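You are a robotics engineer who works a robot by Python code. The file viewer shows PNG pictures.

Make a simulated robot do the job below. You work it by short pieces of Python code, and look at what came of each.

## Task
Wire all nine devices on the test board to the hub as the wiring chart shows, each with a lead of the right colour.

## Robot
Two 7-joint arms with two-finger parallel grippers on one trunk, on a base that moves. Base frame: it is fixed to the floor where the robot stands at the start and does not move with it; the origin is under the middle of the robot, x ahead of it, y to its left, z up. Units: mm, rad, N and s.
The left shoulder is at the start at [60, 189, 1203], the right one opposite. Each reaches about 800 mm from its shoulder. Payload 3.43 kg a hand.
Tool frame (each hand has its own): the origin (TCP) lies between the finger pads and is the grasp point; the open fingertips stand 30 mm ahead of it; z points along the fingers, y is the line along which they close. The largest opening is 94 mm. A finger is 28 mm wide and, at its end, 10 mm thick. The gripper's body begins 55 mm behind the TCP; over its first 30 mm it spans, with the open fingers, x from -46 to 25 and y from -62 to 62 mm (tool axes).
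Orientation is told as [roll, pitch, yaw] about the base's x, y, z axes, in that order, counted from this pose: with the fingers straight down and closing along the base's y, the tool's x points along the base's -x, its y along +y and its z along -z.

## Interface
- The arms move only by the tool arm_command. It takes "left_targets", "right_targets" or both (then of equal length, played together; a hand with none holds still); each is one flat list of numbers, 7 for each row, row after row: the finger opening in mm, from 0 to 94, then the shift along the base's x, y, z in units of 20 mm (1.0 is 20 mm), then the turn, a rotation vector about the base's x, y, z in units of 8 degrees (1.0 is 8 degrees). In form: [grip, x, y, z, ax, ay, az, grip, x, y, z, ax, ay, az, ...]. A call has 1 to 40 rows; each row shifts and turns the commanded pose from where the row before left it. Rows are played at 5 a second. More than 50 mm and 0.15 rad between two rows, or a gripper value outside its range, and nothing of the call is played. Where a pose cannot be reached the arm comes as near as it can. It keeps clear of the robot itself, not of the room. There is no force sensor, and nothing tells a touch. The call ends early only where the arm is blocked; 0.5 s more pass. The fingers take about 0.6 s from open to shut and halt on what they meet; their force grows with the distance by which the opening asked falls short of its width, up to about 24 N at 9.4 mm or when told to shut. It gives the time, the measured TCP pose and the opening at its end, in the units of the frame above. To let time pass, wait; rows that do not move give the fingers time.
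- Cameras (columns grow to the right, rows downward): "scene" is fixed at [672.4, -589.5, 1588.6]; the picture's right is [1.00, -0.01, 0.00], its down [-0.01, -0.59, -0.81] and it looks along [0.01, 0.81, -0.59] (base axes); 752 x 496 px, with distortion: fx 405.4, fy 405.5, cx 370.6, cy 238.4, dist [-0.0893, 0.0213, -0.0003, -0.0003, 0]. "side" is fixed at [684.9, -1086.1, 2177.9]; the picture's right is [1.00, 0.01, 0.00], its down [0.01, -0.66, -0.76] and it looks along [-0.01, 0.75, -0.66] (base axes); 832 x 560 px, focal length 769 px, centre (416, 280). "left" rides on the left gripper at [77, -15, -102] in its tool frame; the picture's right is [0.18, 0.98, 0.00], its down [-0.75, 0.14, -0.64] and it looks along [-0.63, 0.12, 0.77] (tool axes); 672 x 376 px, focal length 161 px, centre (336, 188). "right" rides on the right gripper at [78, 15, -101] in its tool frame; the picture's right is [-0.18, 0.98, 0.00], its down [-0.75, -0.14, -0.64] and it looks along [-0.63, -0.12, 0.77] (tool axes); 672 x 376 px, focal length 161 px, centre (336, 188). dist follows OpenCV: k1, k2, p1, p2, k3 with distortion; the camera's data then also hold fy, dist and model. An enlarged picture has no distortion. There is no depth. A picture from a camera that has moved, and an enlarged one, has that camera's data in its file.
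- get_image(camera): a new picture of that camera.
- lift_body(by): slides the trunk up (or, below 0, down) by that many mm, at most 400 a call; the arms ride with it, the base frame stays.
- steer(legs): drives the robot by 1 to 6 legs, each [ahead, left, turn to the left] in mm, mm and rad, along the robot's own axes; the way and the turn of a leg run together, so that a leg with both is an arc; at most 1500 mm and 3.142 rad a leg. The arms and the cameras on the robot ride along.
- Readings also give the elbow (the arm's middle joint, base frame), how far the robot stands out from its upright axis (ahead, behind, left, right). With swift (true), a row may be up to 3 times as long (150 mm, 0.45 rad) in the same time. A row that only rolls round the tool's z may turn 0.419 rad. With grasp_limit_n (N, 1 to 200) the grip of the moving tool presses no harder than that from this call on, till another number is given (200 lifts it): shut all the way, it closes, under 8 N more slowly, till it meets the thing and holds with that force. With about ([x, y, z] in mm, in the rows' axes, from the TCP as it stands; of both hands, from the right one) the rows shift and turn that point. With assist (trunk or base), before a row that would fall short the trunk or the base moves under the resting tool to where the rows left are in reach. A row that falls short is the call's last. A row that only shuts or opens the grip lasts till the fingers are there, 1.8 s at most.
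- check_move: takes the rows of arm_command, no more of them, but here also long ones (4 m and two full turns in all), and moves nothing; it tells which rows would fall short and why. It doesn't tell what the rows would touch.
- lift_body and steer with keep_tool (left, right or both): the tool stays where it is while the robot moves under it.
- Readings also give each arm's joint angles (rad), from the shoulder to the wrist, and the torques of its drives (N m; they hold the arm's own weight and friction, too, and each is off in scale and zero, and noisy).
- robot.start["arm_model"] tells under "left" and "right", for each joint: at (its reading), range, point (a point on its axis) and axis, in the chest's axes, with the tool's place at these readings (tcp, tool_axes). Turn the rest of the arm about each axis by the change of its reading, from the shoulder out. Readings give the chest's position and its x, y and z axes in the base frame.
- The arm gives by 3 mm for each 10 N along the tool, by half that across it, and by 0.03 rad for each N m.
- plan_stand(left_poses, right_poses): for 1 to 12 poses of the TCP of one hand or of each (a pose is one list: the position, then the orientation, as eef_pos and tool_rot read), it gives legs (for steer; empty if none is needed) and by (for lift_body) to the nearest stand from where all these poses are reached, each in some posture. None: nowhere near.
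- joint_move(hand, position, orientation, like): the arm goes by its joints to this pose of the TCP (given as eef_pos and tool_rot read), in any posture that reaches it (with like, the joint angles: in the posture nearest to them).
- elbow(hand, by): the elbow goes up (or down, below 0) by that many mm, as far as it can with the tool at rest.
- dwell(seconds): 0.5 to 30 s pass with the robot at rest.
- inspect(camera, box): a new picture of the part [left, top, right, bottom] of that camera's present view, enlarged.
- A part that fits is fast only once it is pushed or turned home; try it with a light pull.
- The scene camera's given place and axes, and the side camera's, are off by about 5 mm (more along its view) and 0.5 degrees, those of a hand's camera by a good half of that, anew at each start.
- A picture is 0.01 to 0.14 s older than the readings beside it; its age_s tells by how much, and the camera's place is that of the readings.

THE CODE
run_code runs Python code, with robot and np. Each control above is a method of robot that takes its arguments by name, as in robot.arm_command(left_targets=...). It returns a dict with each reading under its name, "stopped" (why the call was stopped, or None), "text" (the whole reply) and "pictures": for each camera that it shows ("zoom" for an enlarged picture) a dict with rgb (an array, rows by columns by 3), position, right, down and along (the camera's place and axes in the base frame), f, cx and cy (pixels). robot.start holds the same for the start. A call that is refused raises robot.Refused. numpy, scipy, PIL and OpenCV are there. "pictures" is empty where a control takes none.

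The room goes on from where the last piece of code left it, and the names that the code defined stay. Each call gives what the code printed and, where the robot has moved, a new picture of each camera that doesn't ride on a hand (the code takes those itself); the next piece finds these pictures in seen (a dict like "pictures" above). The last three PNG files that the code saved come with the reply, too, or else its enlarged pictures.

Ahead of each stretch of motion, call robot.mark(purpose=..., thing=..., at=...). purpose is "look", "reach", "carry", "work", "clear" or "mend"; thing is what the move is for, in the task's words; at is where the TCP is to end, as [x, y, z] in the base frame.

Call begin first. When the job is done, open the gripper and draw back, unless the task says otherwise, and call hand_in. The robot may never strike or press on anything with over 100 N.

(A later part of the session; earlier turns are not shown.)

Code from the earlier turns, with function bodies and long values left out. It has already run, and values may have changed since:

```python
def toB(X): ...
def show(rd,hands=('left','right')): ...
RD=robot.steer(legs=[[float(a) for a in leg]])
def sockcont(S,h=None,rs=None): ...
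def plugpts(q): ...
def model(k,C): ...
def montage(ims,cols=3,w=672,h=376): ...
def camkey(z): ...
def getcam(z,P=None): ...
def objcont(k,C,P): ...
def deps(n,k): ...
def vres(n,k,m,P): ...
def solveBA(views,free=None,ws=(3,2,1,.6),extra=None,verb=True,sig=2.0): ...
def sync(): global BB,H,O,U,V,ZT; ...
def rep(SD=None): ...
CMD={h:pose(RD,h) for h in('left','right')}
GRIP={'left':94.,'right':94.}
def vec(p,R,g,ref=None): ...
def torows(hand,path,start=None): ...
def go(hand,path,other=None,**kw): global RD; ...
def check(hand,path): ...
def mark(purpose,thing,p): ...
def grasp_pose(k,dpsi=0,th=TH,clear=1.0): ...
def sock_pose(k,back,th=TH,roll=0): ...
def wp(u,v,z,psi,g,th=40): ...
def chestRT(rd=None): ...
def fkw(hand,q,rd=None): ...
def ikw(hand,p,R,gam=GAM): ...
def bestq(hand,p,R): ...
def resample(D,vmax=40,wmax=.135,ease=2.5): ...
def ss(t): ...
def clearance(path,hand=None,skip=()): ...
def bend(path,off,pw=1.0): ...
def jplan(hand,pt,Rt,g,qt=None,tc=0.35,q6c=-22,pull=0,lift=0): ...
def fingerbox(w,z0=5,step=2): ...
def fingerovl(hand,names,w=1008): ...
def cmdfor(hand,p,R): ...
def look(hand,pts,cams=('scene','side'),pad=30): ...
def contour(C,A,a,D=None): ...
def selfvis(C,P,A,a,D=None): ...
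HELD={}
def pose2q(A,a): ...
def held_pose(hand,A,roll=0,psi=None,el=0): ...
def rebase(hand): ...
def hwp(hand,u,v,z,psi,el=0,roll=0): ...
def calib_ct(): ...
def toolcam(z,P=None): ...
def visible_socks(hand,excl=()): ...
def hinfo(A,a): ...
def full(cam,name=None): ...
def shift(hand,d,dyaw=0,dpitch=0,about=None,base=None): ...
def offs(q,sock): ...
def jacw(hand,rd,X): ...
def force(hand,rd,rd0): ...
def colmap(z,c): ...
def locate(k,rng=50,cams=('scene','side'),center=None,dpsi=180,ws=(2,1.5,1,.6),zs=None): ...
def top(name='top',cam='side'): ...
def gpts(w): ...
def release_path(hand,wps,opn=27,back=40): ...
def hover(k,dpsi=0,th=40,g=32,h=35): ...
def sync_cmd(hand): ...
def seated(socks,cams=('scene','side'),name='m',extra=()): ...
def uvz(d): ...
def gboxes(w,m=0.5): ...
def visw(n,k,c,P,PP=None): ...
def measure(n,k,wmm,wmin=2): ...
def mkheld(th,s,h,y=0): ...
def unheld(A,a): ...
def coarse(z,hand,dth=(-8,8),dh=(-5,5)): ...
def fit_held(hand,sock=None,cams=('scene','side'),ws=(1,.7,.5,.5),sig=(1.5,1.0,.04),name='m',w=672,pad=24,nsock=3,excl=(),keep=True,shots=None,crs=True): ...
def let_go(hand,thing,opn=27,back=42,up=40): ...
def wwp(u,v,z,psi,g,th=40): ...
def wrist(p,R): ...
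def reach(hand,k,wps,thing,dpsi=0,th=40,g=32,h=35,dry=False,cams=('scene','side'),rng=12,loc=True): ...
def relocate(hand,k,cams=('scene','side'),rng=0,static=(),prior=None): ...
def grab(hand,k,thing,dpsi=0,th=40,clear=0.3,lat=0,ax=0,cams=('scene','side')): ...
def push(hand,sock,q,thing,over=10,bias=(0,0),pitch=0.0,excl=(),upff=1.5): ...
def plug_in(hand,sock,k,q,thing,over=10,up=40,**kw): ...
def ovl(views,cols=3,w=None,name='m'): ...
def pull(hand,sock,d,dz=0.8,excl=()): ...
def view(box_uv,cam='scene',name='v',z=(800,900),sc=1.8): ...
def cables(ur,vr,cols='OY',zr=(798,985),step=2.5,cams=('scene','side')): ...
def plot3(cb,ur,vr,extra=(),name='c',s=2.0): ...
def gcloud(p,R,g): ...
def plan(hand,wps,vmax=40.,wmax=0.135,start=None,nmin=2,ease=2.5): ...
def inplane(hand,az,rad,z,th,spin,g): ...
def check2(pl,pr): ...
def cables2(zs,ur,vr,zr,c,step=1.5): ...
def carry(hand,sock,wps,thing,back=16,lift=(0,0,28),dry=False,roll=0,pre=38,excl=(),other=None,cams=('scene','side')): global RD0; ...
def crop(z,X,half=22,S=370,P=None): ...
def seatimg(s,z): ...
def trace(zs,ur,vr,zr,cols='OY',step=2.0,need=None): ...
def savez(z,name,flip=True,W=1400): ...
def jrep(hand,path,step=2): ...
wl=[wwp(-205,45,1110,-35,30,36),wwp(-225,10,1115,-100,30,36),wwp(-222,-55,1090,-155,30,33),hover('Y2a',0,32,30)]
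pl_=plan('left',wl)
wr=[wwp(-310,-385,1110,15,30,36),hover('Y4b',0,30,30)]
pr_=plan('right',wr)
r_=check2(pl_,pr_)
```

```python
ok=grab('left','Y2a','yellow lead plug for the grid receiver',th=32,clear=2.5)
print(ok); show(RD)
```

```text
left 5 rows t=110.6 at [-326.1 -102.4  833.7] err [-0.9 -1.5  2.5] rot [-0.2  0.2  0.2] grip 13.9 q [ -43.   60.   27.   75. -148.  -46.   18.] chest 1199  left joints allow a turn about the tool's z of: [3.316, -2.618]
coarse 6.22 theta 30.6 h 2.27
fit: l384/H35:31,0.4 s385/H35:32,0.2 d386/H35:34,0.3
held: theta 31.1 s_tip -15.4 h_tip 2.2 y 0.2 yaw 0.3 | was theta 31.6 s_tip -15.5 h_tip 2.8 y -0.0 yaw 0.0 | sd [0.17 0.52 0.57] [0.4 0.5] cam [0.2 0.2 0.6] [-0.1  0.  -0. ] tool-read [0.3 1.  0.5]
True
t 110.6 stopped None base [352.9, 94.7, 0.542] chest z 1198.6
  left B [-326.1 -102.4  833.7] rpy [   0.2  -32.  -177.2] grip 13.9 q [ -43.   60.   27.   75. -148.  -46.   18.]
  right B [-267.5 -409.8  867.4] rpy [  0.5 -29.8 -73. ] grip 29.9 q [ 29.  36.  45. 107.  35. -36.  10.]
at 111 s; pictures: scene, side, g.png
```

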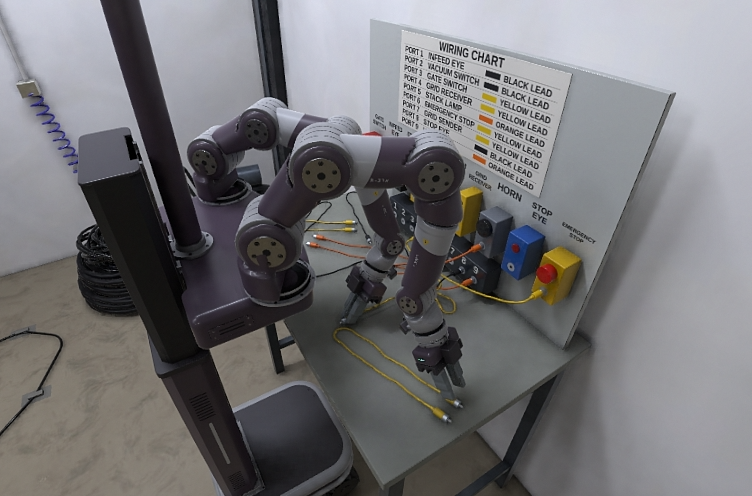

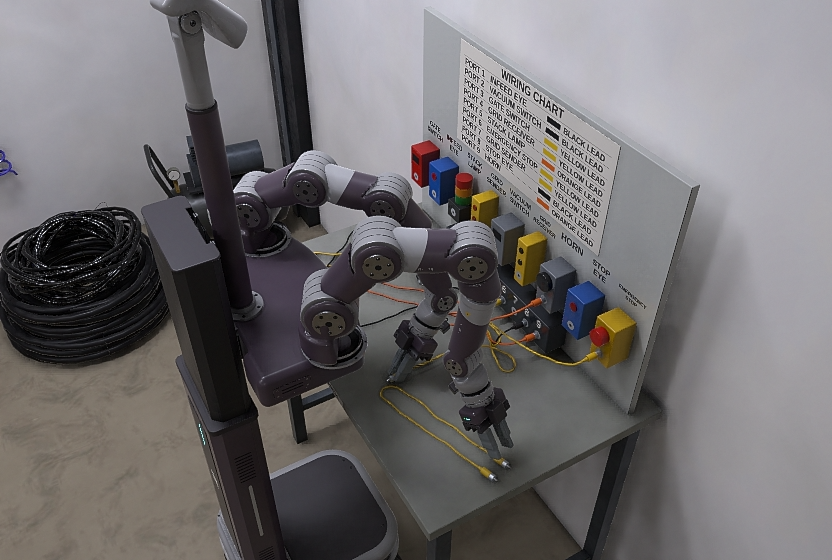

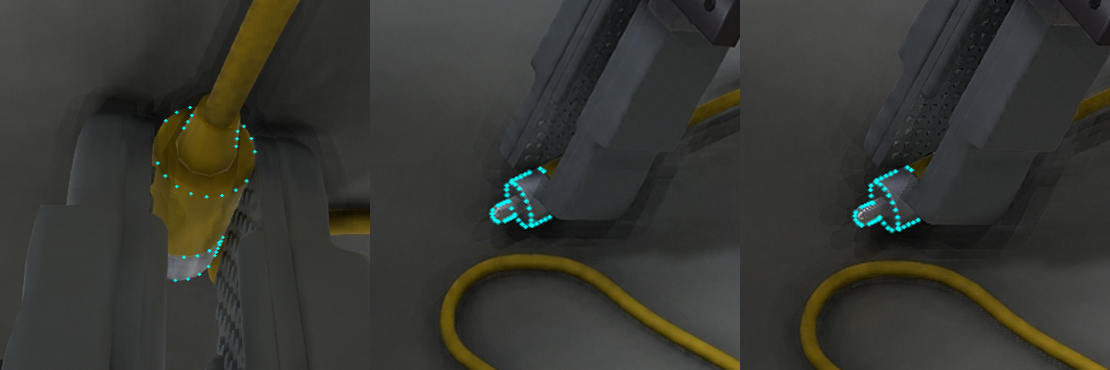

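```python
p0,R0_=CMD['left'][:2]
wl=[(p0+np.array([0,0,28.]),R0_,0),hwp('left',-338,-70,885,-155),hwp('left',-298,-20,920,-108),hwp('left',-232,20,930,-60)]
print(wl[1])
pl_=plan('left',wl)
jrep('left',pl_); print(clearance(pl_,'left'))
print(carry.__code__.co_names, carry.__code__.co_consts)
```

```text
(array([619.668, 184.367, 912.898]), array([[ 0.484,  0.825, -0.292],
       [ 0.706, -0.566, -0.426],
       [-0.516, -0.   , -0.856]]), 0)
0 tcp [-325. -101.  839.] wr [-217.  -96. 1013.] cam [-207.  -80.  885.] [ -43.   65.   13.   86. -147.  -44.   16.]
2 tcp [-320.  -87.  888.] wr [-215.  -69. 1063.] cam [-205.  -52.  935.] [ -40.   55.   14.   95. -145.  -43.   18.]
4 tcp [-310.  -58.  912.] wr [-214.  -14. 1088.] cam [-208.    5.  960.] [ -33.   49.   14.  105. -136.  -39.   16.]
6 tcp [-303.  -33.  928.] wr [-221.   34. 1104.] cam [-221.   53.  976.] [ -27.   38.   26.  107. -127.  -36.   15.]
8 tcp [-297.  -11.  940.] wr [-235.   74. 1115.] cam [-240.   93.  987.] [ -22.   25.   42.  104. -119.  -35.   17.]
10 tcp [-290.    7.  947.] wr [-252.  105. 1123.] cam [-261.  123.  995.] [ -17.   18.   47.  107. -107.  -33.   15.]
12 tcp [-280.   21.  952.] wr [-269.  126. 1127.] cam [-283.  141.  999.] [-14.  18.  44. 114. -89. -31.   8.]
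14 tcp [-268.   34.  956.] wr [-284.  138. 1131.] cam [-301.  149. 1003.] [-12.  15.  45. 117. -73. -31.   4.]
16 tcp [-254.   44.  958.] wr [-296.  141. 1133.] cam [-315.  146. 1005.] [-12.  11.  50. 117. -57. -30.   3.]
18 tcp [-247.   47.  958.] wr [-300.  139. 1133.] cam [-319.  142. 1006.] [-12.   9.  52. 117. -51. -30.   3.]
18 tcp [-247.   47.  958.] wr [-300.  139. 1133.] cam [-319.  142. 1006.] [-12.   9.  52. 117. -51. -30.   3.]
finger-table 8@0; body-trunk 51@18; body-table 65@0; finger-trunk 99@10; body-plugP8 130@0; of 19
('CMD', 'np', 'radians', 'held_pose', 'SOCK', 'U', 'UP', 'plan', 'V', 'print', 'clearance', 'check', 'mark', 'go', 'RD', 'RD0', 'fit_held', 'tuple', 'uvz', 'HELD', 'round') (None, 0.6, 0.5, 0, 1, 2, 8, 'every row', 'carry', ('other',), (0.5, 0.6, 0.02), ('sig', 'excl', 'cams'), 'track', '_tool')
at 111 s; pictures: none, as the robot has not moved
```

```python
wl=[(p0+np.array([0,0,28.]),R0_,0),hwp('left',-338,-70,885,-155),hwp('left',-290,-20,920,-108),hwp('left',-215,25,930,-60)]
pl_=plan('left',wl)
t_=check('left',pl_); print(t_ if isinstance(t_,str) else '')
if isinstance(t_,str) and 'every row' in t_:
    mark('carry','yellow lead plug for the grid receiver',pl_[-1][0])
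    go('left',pl_)
    relocate('right','Y4b')
    view(((-400,10),(-330,120)),cam='scene',name='v',sc=1.8)
```

```text
every row is in reach
left 19 rows t=114.8 at [-230.    50.8  960. ] err [ 0.5 -1.   2.1] rot [0.2 0.1 0. ] grip 13.5 q [-11.   5.  58. 109. -61. -27.  13.] chest 1199  left joints allow a turn about the tool's z of: [3.665, -3.142]
fit: r387/Y4b_289:72,0.5 s388/Y4b_289:53,0.2 d389/Y4b_289:55,0.1
 -> Y4b [-257.3 -438.2  805.2] [-73.  -0.] vs before [ 0.1  0.1 -0.2] cam [-0.1  0.4  0.7] track [-1.5 -0.3  0.7]
at 115 s; pictures: scene, side, m.png, v.png
```

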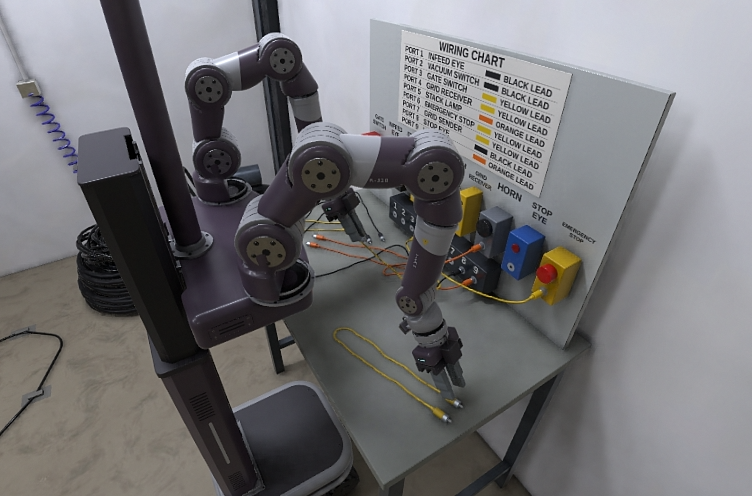

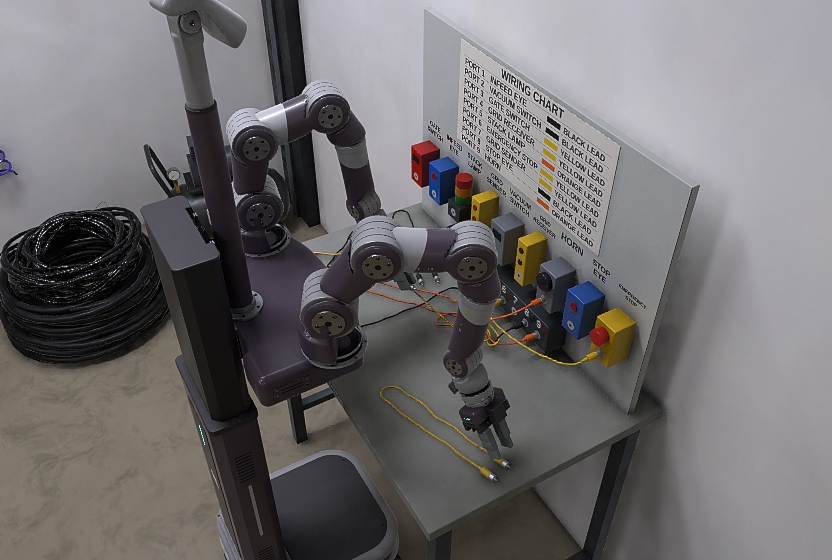

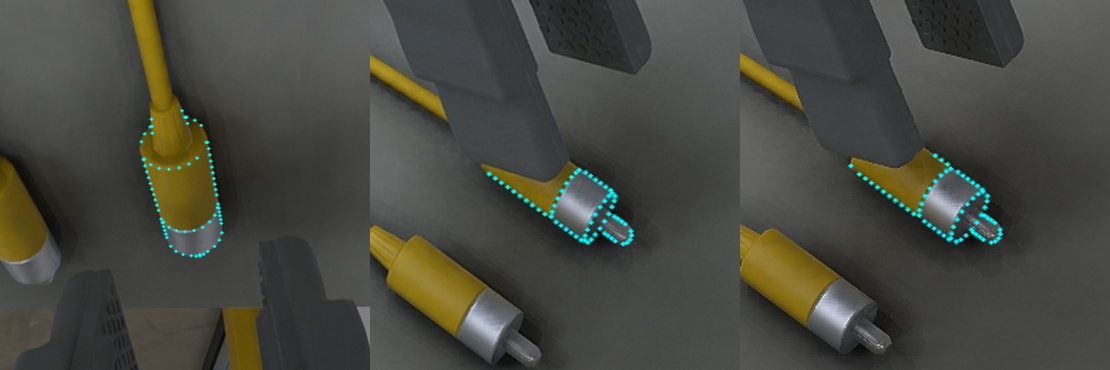

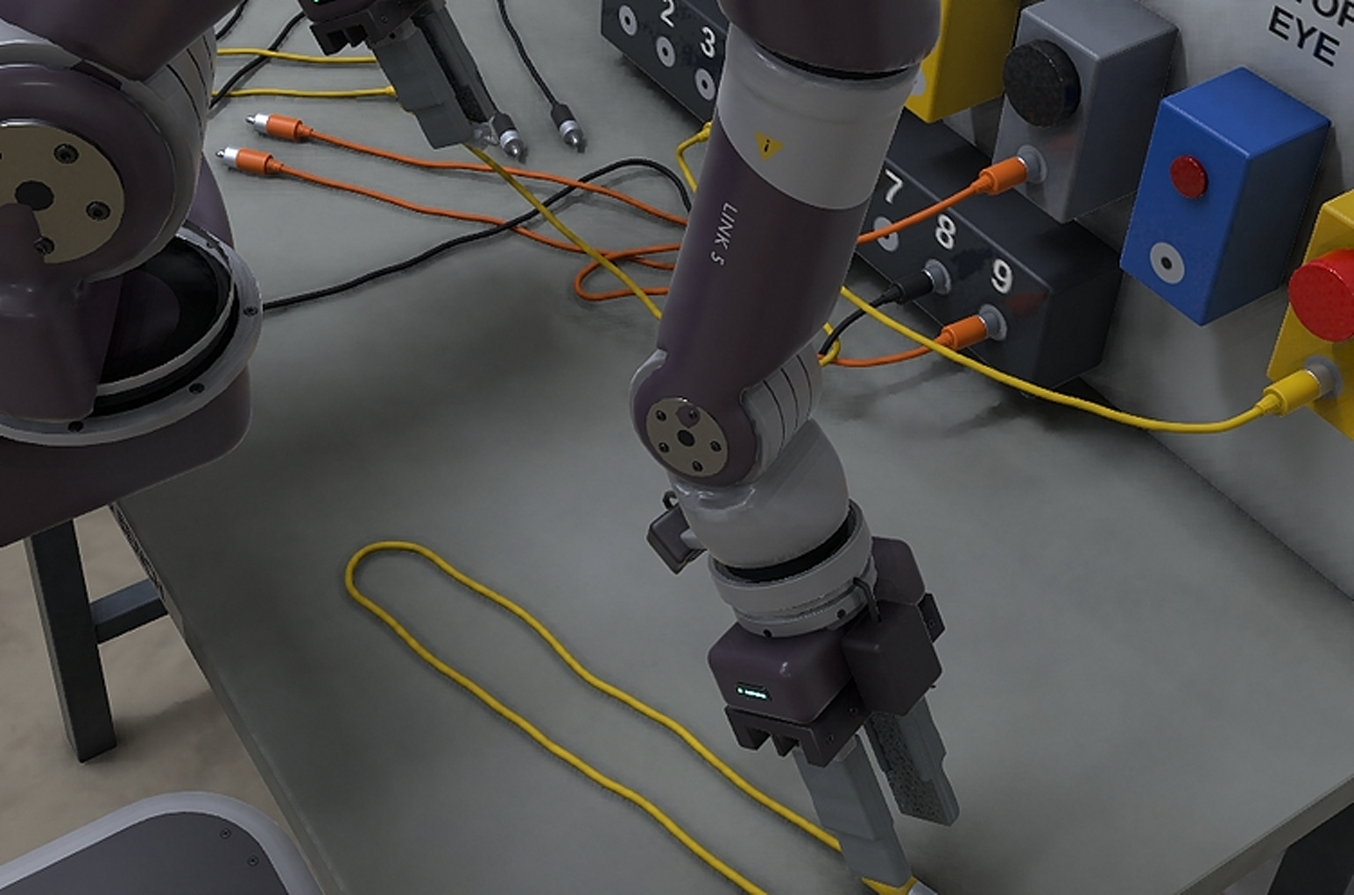

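```python
full('left','a'); view(((-260,0),(-240,80)),cam='side',name='b',sc=1.6); full('right','c')
```

```text
at 115 s; pictures: a.png, b.png, c.png
```

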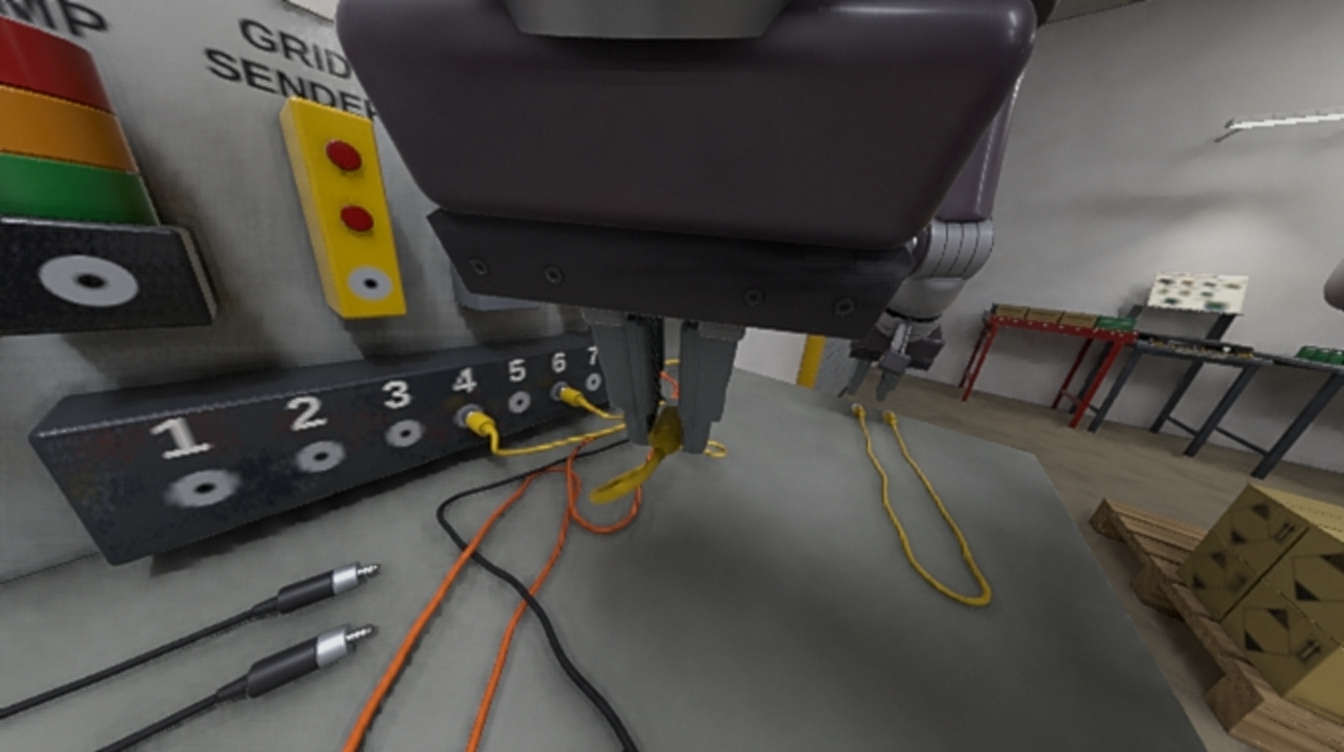

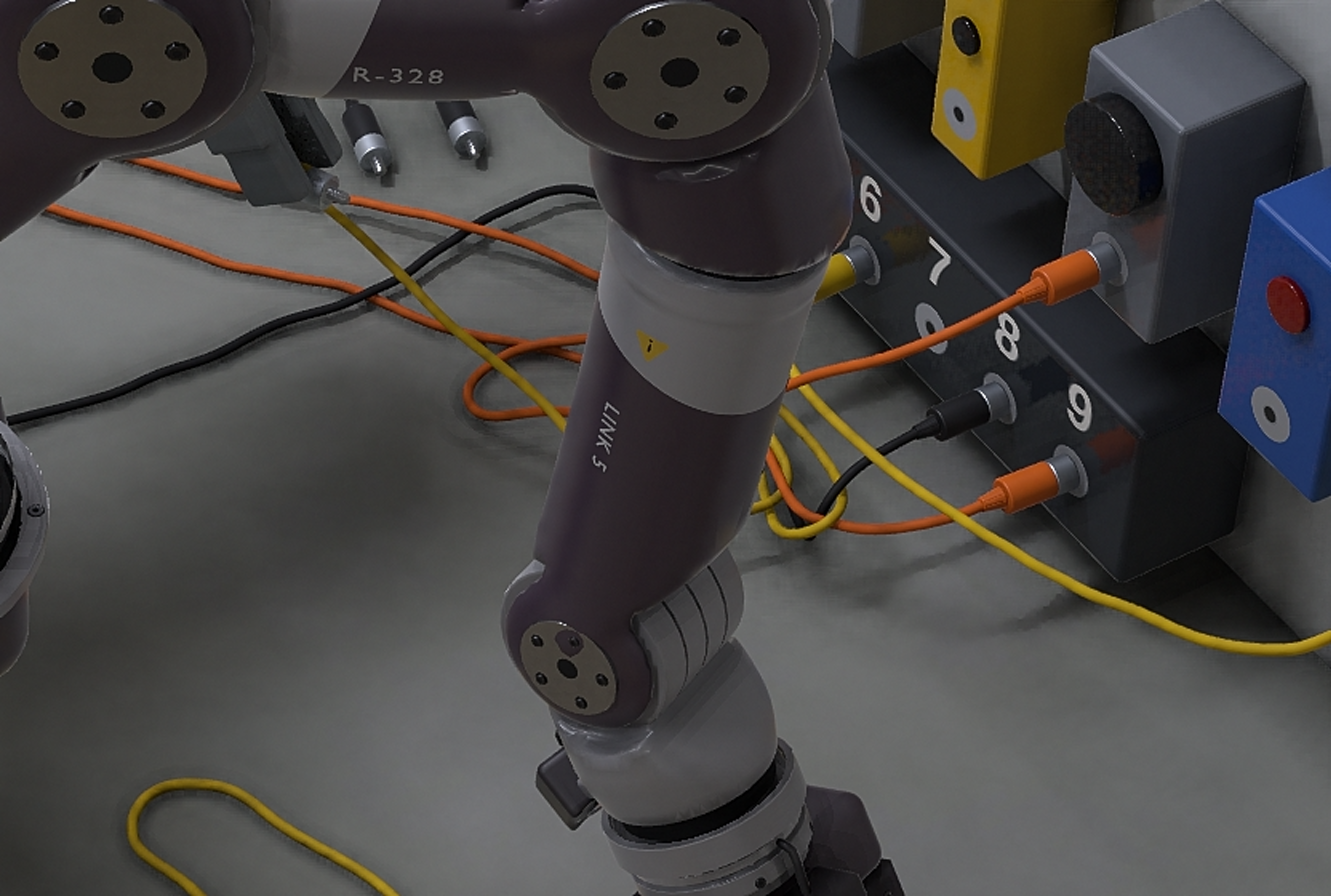

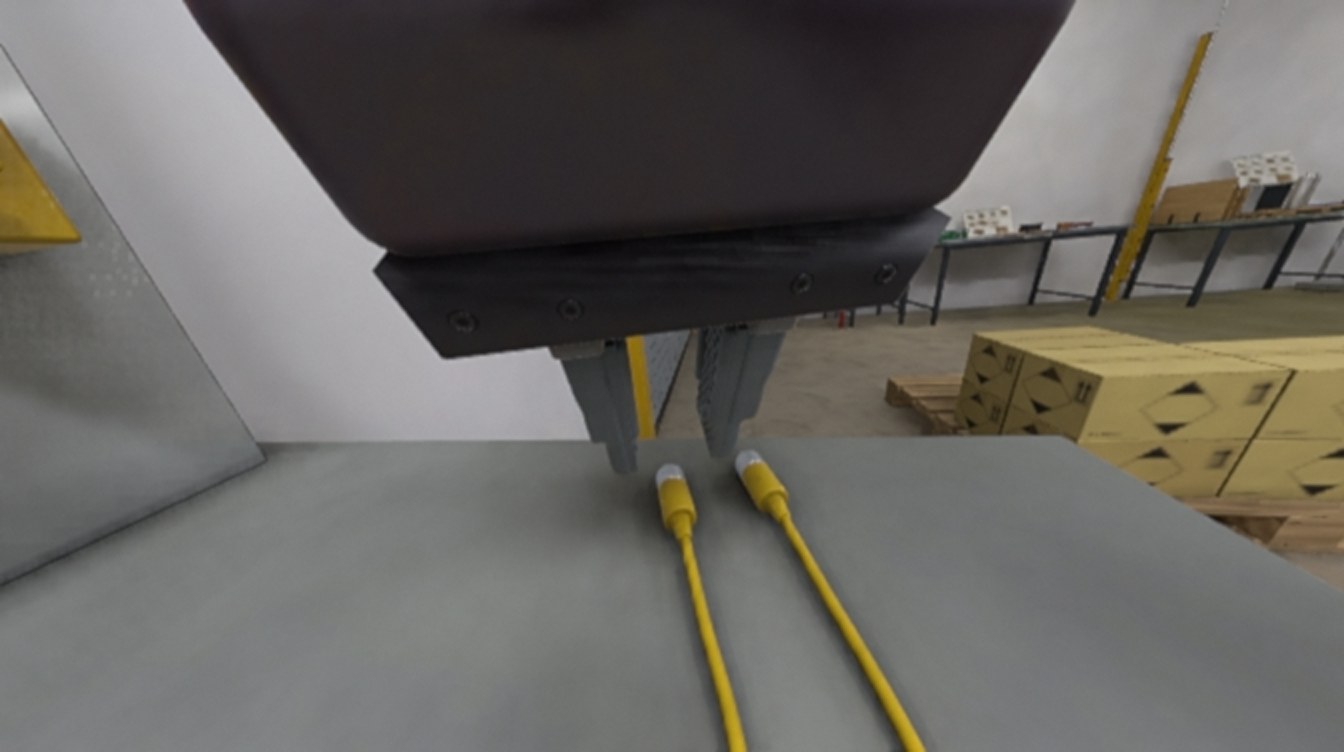

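```python
print(HELD)
q=fit_held('left',None,keep=False)
print(q)
```

```text
{'right': (array([-11.156,   0.12 ,  43.383]), array([-0.816, -0.006,  0.578])), 'right_k': 'H30', 'right_vs': [('r306', 'H30')], 'right_sv': [('r307', 'D6'), ('r308', 'D8'), ('r309', 'D5'), ('r306', 'D7')], 'right_tool': (array([929.269, 205.546, 999.223]), array([[-0.684, -0.524,  0.507],
       [-0.419,  0.852,  0.314],
       [-0.597,  0.003, -0.803]])), 'left': (array([-12.083,   0.185,  39.858]), array([-0.856,  0.006,  0.516])), 'left_k': 'H35', 'left_vs': [('l384', 'H35'), ('s385', 'H35'), ('d386', 'H35')], 'left_sv': [], 'left_tool': (array([628.992, 138.088, 834.182]), array([[ 0.708,  0.553, -0.439],
       [ 0.468, -0.833, -0.294],
       [-0.529,  0.003, -0.849]]))}
coarse 6.19 theta 32.1 h 2.20
fit: l392/H36:38,0.6 s393/H36:30,0.5 d394/H36:31,0.4
held: theta 32.2 s_tip -14.2 h_tip 1.9 y -0.2 yaw -0.3 | was theta 31.1 s_tip -15.4 h_tip 2.2 y 0.2 yaw 0.3 | sd [0.21 0.61 0.52] [0.4 0.7] cam [ 0.3 -0.9 -0.1] [ 0.7 -0.  -0.1] tool-read [-2.2  0.1  0.2]
[656.651 302.194 932.179  -0.517  -0.025]
at 115 s; pictures: m.png
```

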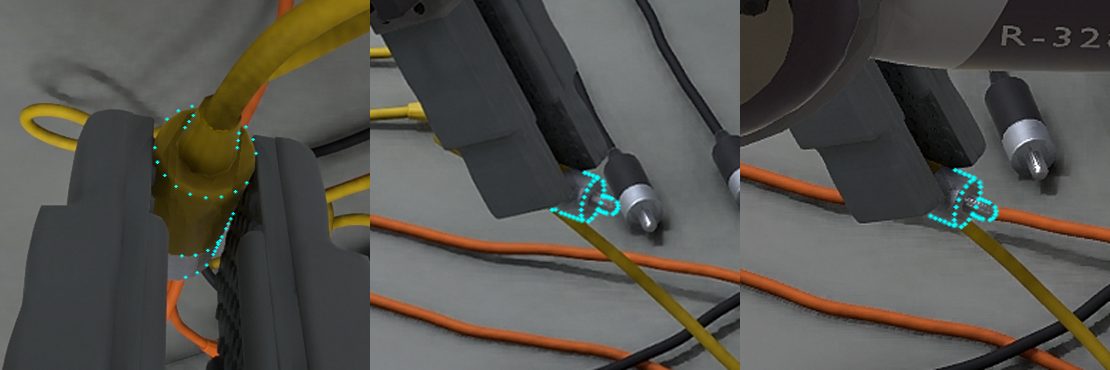

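```python
ok=grab('right','Y4b','yellow lead plug for port 7',th=30,clear=2.2)
print(ok); show(RD)
```

```text
right 5 rows t=116.5 at [-263.9 -409.6  832.6] err [ 0.8 -0.8  0.3] rot [ 0.6 -0.  -0.2] grip 13.4 q [ 28.  43.  45. 101.  36. -37.  11.] chest 1199  right joints allow a turn about the tool's z of: [3.316, -3.316]
coarse 5.38 theta 30.0 h 1.48
fit: r396/H37:39,0.5 s397/H37:32,0.2 d398/H37:35,0.2
held: theta 30.0 s_tip -15.1 h_tip 1.3 y 0.3 yaw -0.3 | was theta 30.0 s_tip -14.8 h_tip 1.7 y -0.0 yaw 0.0 | sd [0.18 0.4  0.6 ] [0.3 0.6] cam [ 0.3 -0.5 -0.2] [ 0.3  0.  -0.1] tool-read [-1.3  0.3  0.1]
True
t 116.5 stopped None base [352.9, 94.7, 0.542] chest z 1198.6
  left B [-229.9   50.9  959.8] rpy [  0.  -31.1 -60.3] grip 13.5 q [-11.   5.  58. 109. -61. -27.  13.]
  right B [-263.9 -409.6  832.6] rpy [ -0.1 -29.9 -73.5] grip 13.4 q [ 28.  43.  45. 101.  36. -37.  11.]
at 117 s; pictures: scene, side, g.png
```

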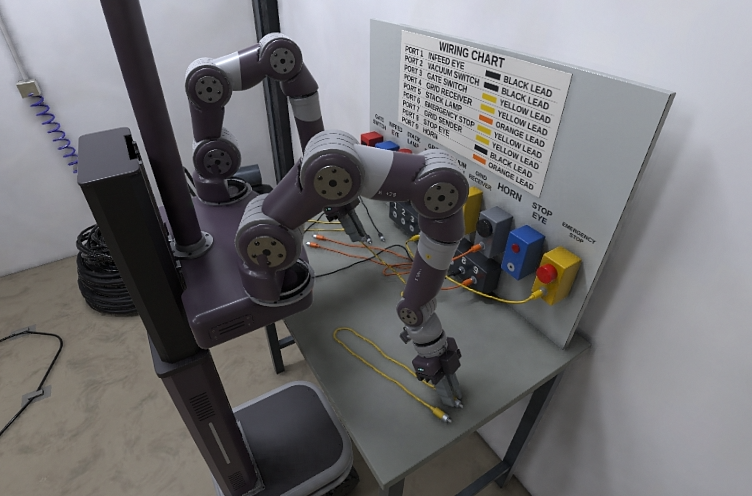

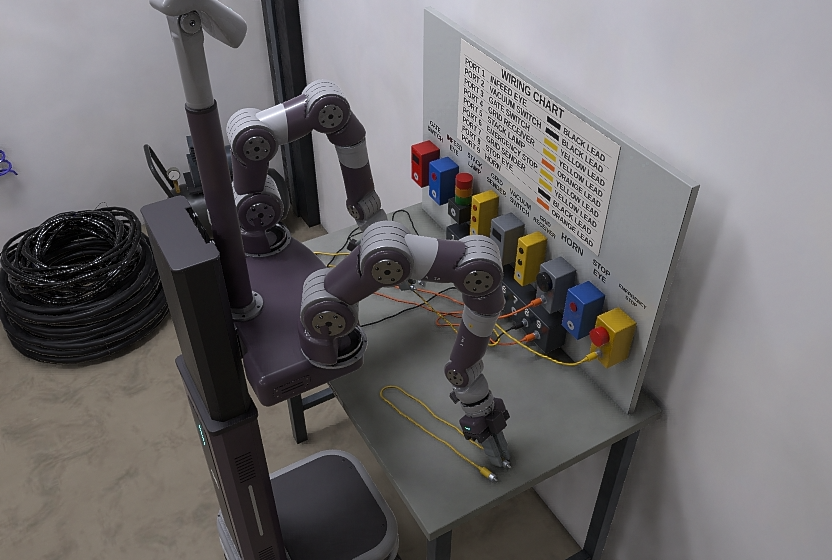

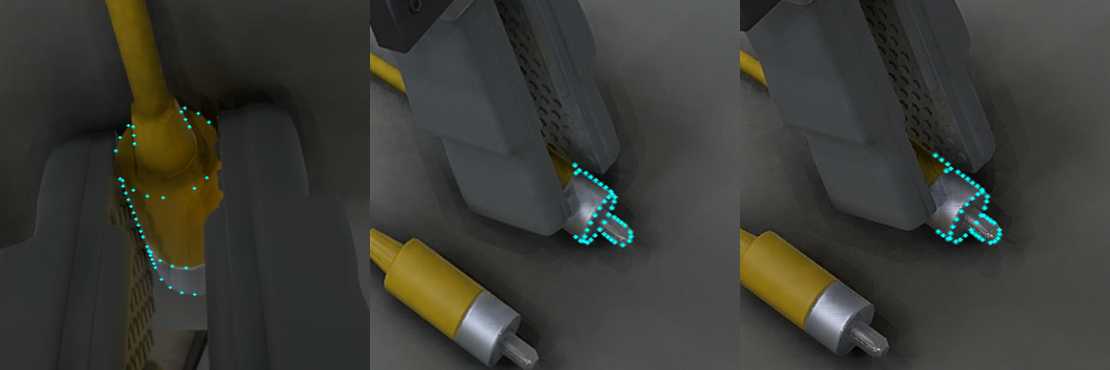

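```python
from scipy.spatial import cKDTree
def gap2(hand,path):
    oh='left' if hand=='right' else 'right'
    A_=gcloud(CMD[oh][0],CMD[oh][1],max(GRIP[oh],14)); 
    A_=np.vstack(A_) if isinstance(A_,(list,tuple)) else A_
    T_=cKDTree(A_); out=[]
    for i,(p,R,g) in enumerate(path):
        B_=gcloud(p,R,max(g,14)); B_=np.vstack(B_) if isinstance(B_,(list,tuple)) else B_
        out.append(T_.query(B_)[0].min())
    return int(min(out)),int(np.argmin(out))
for ro in (12,-12):
    w_=hwp('right',-16,-96,853,0,0,ro); print(ro,np.round(wrist(w_[0],w_[1])))
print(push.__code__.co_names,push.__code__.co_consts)
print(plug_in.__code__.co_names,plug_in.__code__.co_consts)
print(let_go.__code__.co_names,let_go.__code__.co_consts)
g_=gcloud(*CMD['left'][:2],14); print(type(g_),np.shape(g_))
import dis,io
s_=io.StringIO(); dis.dis(carry,file=s_); print(len(s_.getvalue()))
print(' '.join(f'{i.argrepr or i.opname}' for i in dis.get_instructions(carry) if i.opname not in('PRECALL','CACHE','RESUME','PUSH_NULL'))[:3000])
```

```text
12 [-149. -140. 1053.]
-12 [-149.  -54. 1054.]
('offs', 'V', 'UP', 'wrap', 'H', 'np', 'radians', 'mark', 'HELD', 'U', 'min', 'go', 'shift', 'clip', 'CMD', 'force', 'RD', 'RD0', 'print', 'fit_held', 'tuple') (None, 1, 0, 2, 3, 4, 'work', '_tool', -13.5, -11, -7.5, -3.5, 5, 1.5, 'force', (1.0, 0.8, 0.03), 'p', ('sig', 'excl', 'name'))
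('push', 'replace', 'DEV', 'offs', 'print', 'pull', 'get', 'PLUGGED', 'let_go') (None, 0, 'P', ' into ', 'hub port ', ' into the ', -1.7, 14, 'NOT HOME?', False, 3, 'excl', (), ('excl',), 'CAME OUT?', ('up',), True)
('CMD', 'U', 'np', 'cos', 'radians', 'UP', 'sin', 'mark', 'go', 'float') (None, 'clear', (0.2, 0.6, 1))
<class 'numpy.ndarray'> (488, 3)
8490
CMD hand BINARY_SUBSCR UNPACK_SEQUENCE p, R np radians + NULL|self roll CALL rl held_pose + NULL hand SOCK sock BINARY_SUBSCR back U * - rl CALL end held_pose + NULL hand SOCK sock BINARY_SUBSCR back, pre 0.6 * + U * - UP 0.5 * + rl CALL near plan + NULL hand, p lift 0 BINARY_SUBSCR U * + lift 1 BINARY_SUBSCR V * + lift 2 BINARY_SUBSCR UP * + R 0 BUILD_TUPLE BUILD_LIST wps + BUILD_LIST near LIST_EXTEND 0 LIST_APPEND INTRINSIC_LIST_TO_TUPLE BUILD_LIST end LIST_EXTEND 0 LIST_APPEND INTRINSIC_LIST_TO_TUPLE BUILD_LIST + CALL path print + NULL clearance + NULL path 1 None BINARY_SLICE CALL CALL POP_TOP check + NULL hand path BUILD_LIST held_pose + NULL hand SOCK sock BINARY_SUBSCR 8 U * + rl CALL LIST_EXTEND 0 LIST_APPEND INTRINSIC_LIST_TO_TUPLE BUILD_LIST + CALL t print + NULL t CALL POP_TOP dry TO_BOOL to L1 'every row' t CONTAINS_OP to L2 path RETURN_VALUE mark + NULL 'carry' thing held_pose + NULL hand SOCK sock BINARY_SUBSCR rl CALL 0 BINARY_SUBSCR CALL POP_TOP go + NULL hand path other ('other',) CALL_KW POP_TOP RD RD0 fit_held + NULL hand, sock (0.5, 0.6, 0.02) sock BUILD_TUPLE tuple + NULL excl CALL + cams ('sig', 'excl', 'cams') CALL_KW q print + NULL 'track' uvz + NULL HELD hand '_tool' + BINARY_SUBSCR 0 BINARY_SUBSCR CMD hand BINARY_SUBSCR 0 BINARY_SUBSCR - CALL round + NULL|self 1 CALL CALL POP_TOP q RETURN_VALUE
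at 117 s; pictures: none, as the robot has not moved
```

```python
wps=[hwp('right',-235,-345,890,-55),hwp('right',-200,-205,935,-22,0,-3),hwp('right',-125,-112,940,-2,0,-8),hwp('right',-55,-96,918,0,0,-12),hwp('right',-29,-96,878,0,0,-12)]
path=carry('right','P7',wps,'yellow lead plug into hub port 7',dry=True,roll=-12,pre=9)
jrep('right',path); print(gap2('right',path))
```

```text
finger-plugP6 16@16; finger-hub 19@16; finger-plugP8 21@16; body-trunk 21@7; finger-table 31@0; of 17
every row is in reach
0 tcp [-265. -409.  840.] wr [-293. -309. 1017.] cam [-284. -291.  889.] [ 28.  39.  50.  99.  38. -36.   9.]
2 tcp [-261. -383.  888.] wr [-299. -287. 1066.] cam [-291. -268.  938.] [ 24.  27.  51. 108.  39. -35.   7.]
4 tcp [-252. -317.  919.] wr [-312. -234. 1096.] cam [-309. -213.  969.] [ 12.  16.  55. 115.  36. -35.   7.]
6 tcp [-243. -260.  944.] wr [-321. -193. 1122.] cam [-324. -173.  994.] [  1.   9.  55. 120.  36. -33.   3.]
8 tcp [-232. -206.  961.] wr [-321. -155. 1138.] cam [-331. -140. 1010.] [-10.   8.  50. 124.  37. -32.  -3.]
10 tcp [-201. -148.  965.] wr [-299. -113. 1142.] cam [-313. -107. 1014.] [-19.  10.  48. 118.  43. -27. -15.]
12 tcp [-143. -103.  966.] wr [-244.  -74. 1141.] cam [-260.  -78. 1013.] [-23.  20.  39. 109.  56. -23. -37.]
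14 tcp [-76. -91. 936.] wr [-179.  -54. 1110.] cam [-194.  -66.  982.] [-22.  30.  41.  88.  76. -21. -62.]
16 tcp [-53. -91. 882.] wr [-156.  -54. 1055.] cam [-171.  -66.  927.] [-20.  44.  38.  80.  70. -21. -56.]
17 tcp [-46. -91. 880.] wr [-149.  -54. 1053.] cam [-164.  -66.  925.] [-20.  43.  41.  76.  74. -21. -61.]
(69, 15)
at 117 s; pictures: scene, side
```

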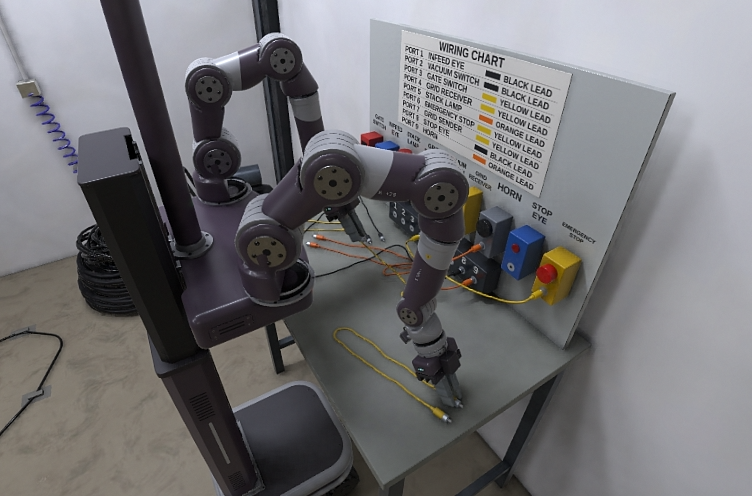

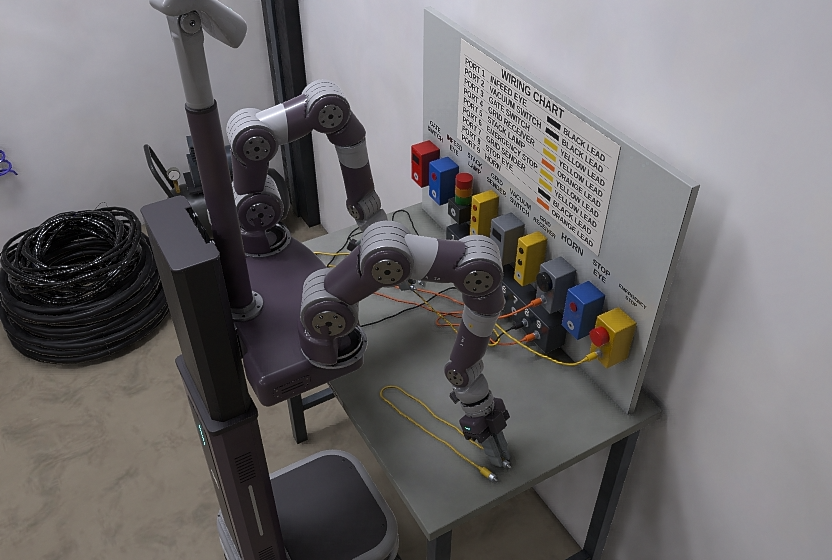

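```python
wps=[hwp('right',-222,-350,890,-55),hwp('right',-172,-215,940,-25,0,-3),hwp('right',-115,-115,945,-3,0,-8),hwp('right',-55,-96,920,0,0,-12),hwp('right',-29,-96,880,0,0,-12)]
q=carry('right','P7',wps,'yellow lead plug into hub port 7',roll=-12,pre=9)
show(RD); full('right','a')
```

```text
finger-plugP6 16@15; finger-hub 19@15; finger-plugP8 21@15; finger-table 32@0; body-dev6 34@15; of 16
every row is in reach
right 17 rows t=120.7 at [-47.8 -90.9 881.3] err [-1.6 -0.2  1.6] rot [ 0.2  0.5 -0. ] grip 13.4 q [-20.  57.  12.  97.  61. -22. -47.] chest 1199  right joints allow a turn about the tool's z of: [5.061, -2.269]
coarse 5.49 theta 29.0 h 1.50
fit: r399/H38:43,0.6 s400/H38:8,0.6 d401/H38:10,0.8 r402/P5:60,0.4 r403/D4:59,1.2 r404/P3:60,0.8 r399/P7:8,0.3
held: theta 29.7 s_tip -15.3 h_tip 1.4 y 0.3 yaw -0.3 | was theta 30.0 s_tip -15.1 h_tip 1.3 y 0.3 yaw -0.3 | sd [0.35 0.23 0.31] [0.4 0.5] cam [-0.6  0.3  0.1] [0.1 0.9 0. ] tool-read [-0.1  0.7  0.2]
collar from P7: u -17.8 v 0.71 z 1.49; yaw -0.1 pitch -0.1
track [-1.8  0.6  1.8]
t 120.7 stopped None base [352.9, 94.7, 0.542] chest z 1199.0
  left B [-230.5   52.   959.1] rpy [  0.  -31.  -60.3] grip 13.5 q [-11.   2.  62. 107. -64. -26.  16.]
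  right B [-47.8 -90.9 881.3] rpy [-13.2 -28.9   6.8] grip 13.4 q [-20.  57.  12.  97.  61. -22. -47.]
at 121 s; pictures: scene, side, m.png, a.png
```

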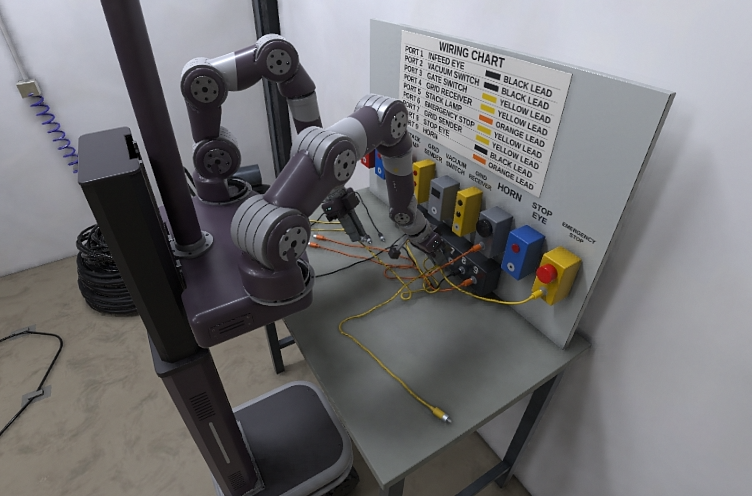

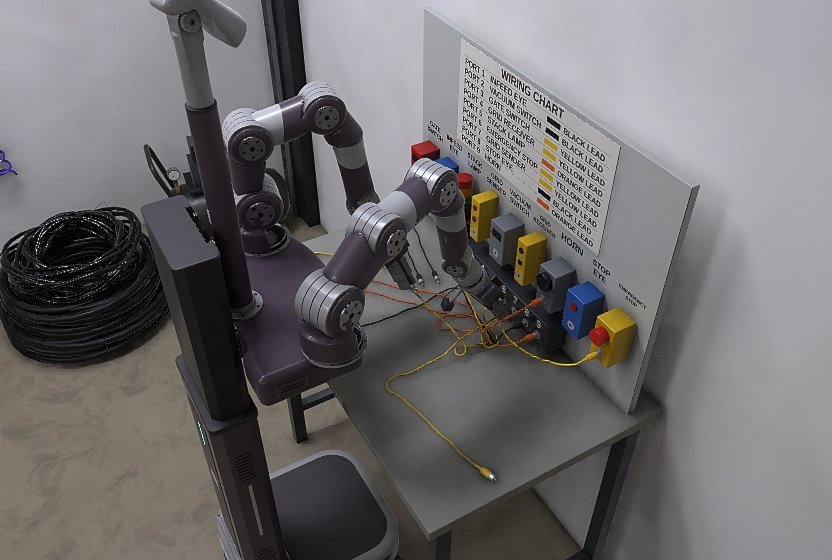

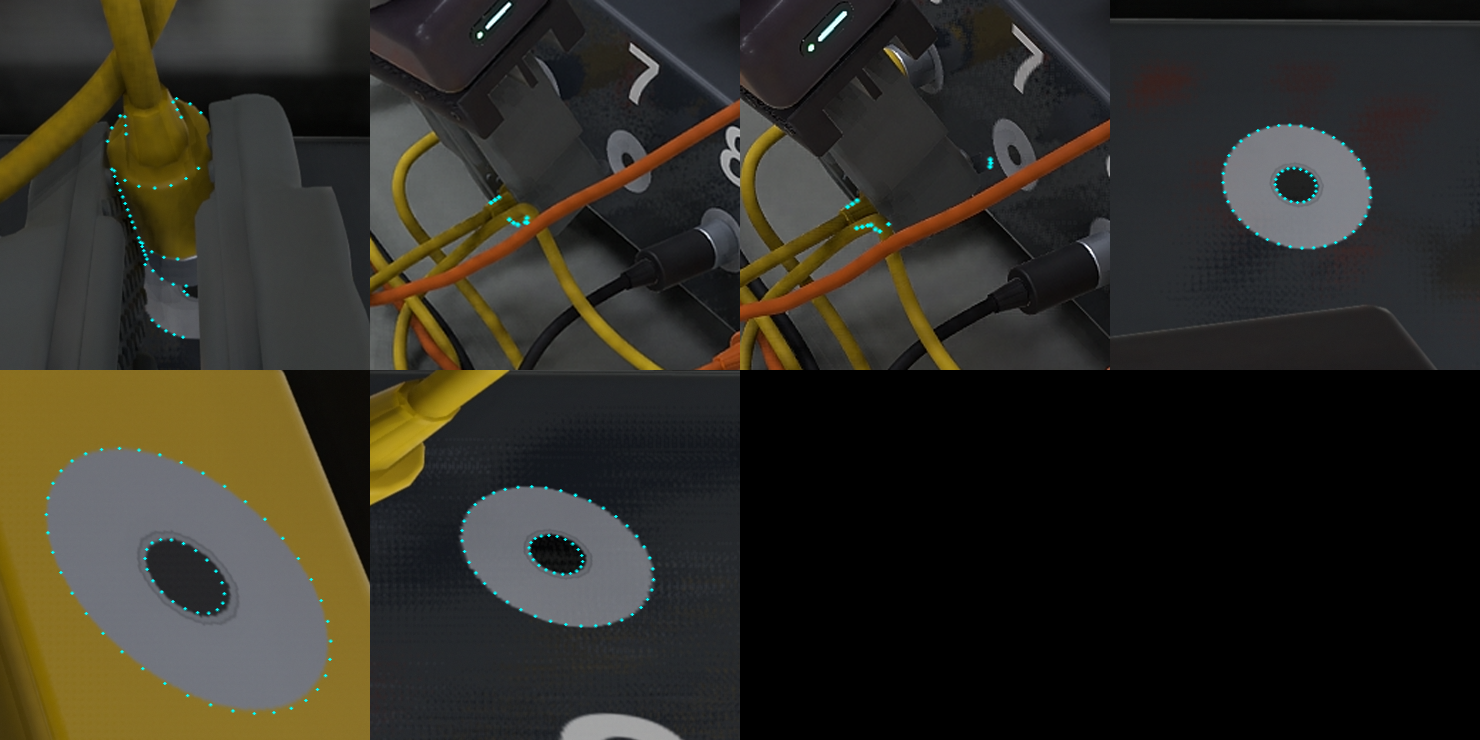

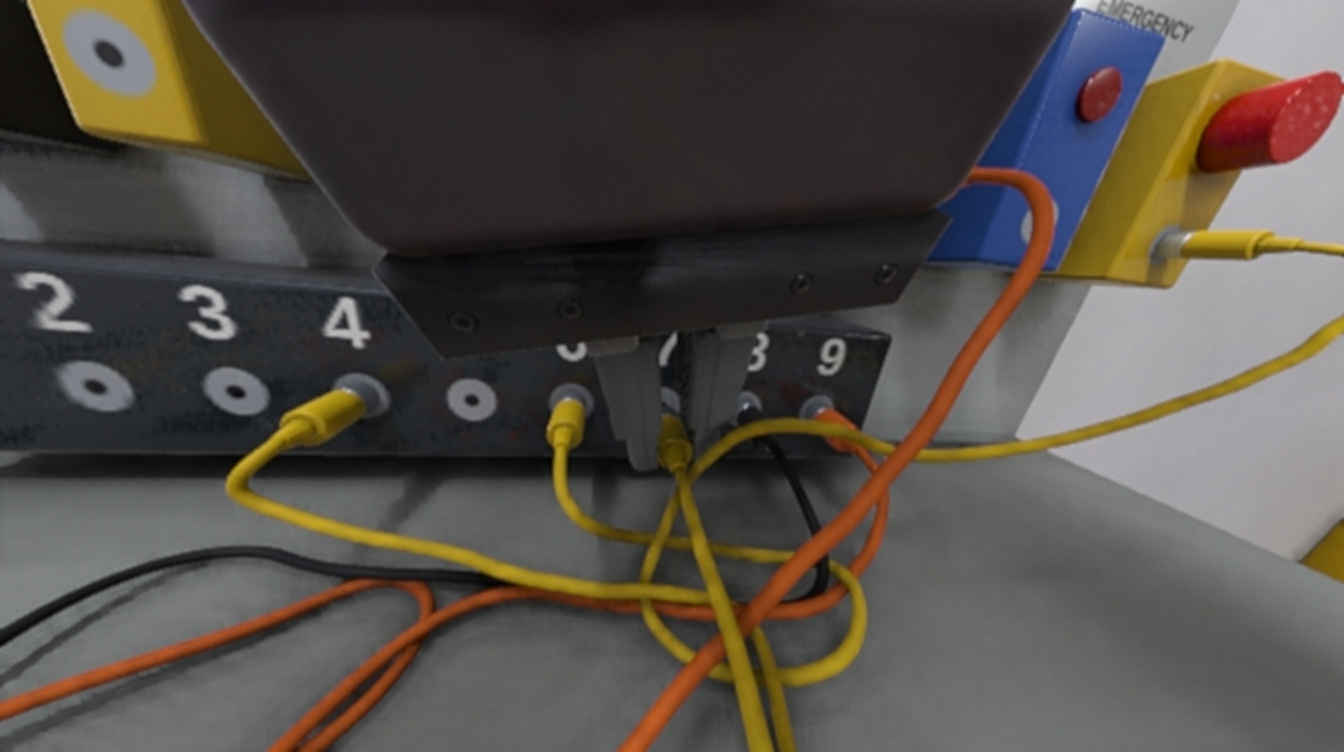

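```python
ok=plug_in('right','P7','Y4b',q,'yellow lead plug',over=10,up=50)
print(ok); show(RD)
```

```text
right 8 rows t=122.6 at [-30.5 -91.6 879.5] err [-12.1  -0.2   0.5] rot [-0.6  1.3 -0.2] grip 13.4 q [-19.  61.   7.  94.  70. -20. -58.] chest 1201  right joints allow a turn about the tool's z of: [5.236, -1.92]
force [14.5 -0.6  1.7]
coarse 5.46 theta 27.7 h 1.65
fit: r405/H39:43,0.5 s406/H39:8,0.6 d407/H39:11,0.9 r408/P5:60,0.4 r409/P3:60,0.7 r410/P2:43,0.9 r405/P7:4,0.3
held: theta 27.8 s_tip -15.4 h_tip 1.5 y 0.3 yaw -0.3 | was theta 29.7 s_tip -15.3 h_tip 1.4 y 0.3 yaw -0.3 | sd [0.44 0.34 0.36] [0.4 0.5] cam [-0.4 -0.2 -0.3] [-0.4 -0.1 -1.3] tool-read [0.9 0.5 0. ]
collar from P7: u 0.3 v -0.29 z -0.45; yaw 0.4 pitch 1.1
right 3 rows t=123.4 at [-31.1 -91.6 879.1] err [12.4 -0.   0.4] rot [ 0.8 -1.1  0.2] grip 13.4 q [-19.  60.   9.  94.  64. -21. -52.] chest 1200  right joints allow a turn about the tool's z of: [5.236, -2.094]
pull force [-4.2 -0.   1.7] hand moved [-0.6 -0.  -0.4]
coarse 5.53 theta 28.8 h 1.78
fit: r411/H40:39,0.8 r412/P5:60,0.4 r413/P3:60,0.8 r414/P2:43,1.0 r411/P7:4,0.4
held: theta 28.7 s_tip -15.6 h_tip 1.7 y 0.2 yaw -0.3 | was theta 27.8 s_tip -15.4 h_tip 1.5 y 0.3 yaw -0.3 | sd [0.61 0.41 0.41] [0.5 0.6] cam [-1.  -0.6 -0.8] [-0.2  0.7 -0.9] tool-read [0.8 0.6 0.2]
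collar from P7: u 0.4 v -0.37 z -0.44; yaw 0.2 pitch 1.3
right 4 rows t=124.9 at [-55.5 -92.2 911.5] err [ 2.6 -0.5  0.2] rot [0. 0. 0.] grip 27.5 q [-20.  51.  12. 102.  62. -22. -48.] chest 1199  right joints allow a turn about the tool's z of: [5.061, -2.094]
True
t 124.9 stopped None base [352.9, 94.7, 0.542] chest z 1198.7
  left B [-231.1   51.   958.2] rpy [  0.1 -31.  -60.2] grip 13.5 q [-11.   2.  62. 107. -64. -26.  16.]
  right B [-55.5 -92.2 911.5] rpy [-13.5 -29.3   7.1] grip 27.5 q [-20.  51.  12. 102.  62. -22. -48.]
at 125 s; pictures: scene, side, p.png
```

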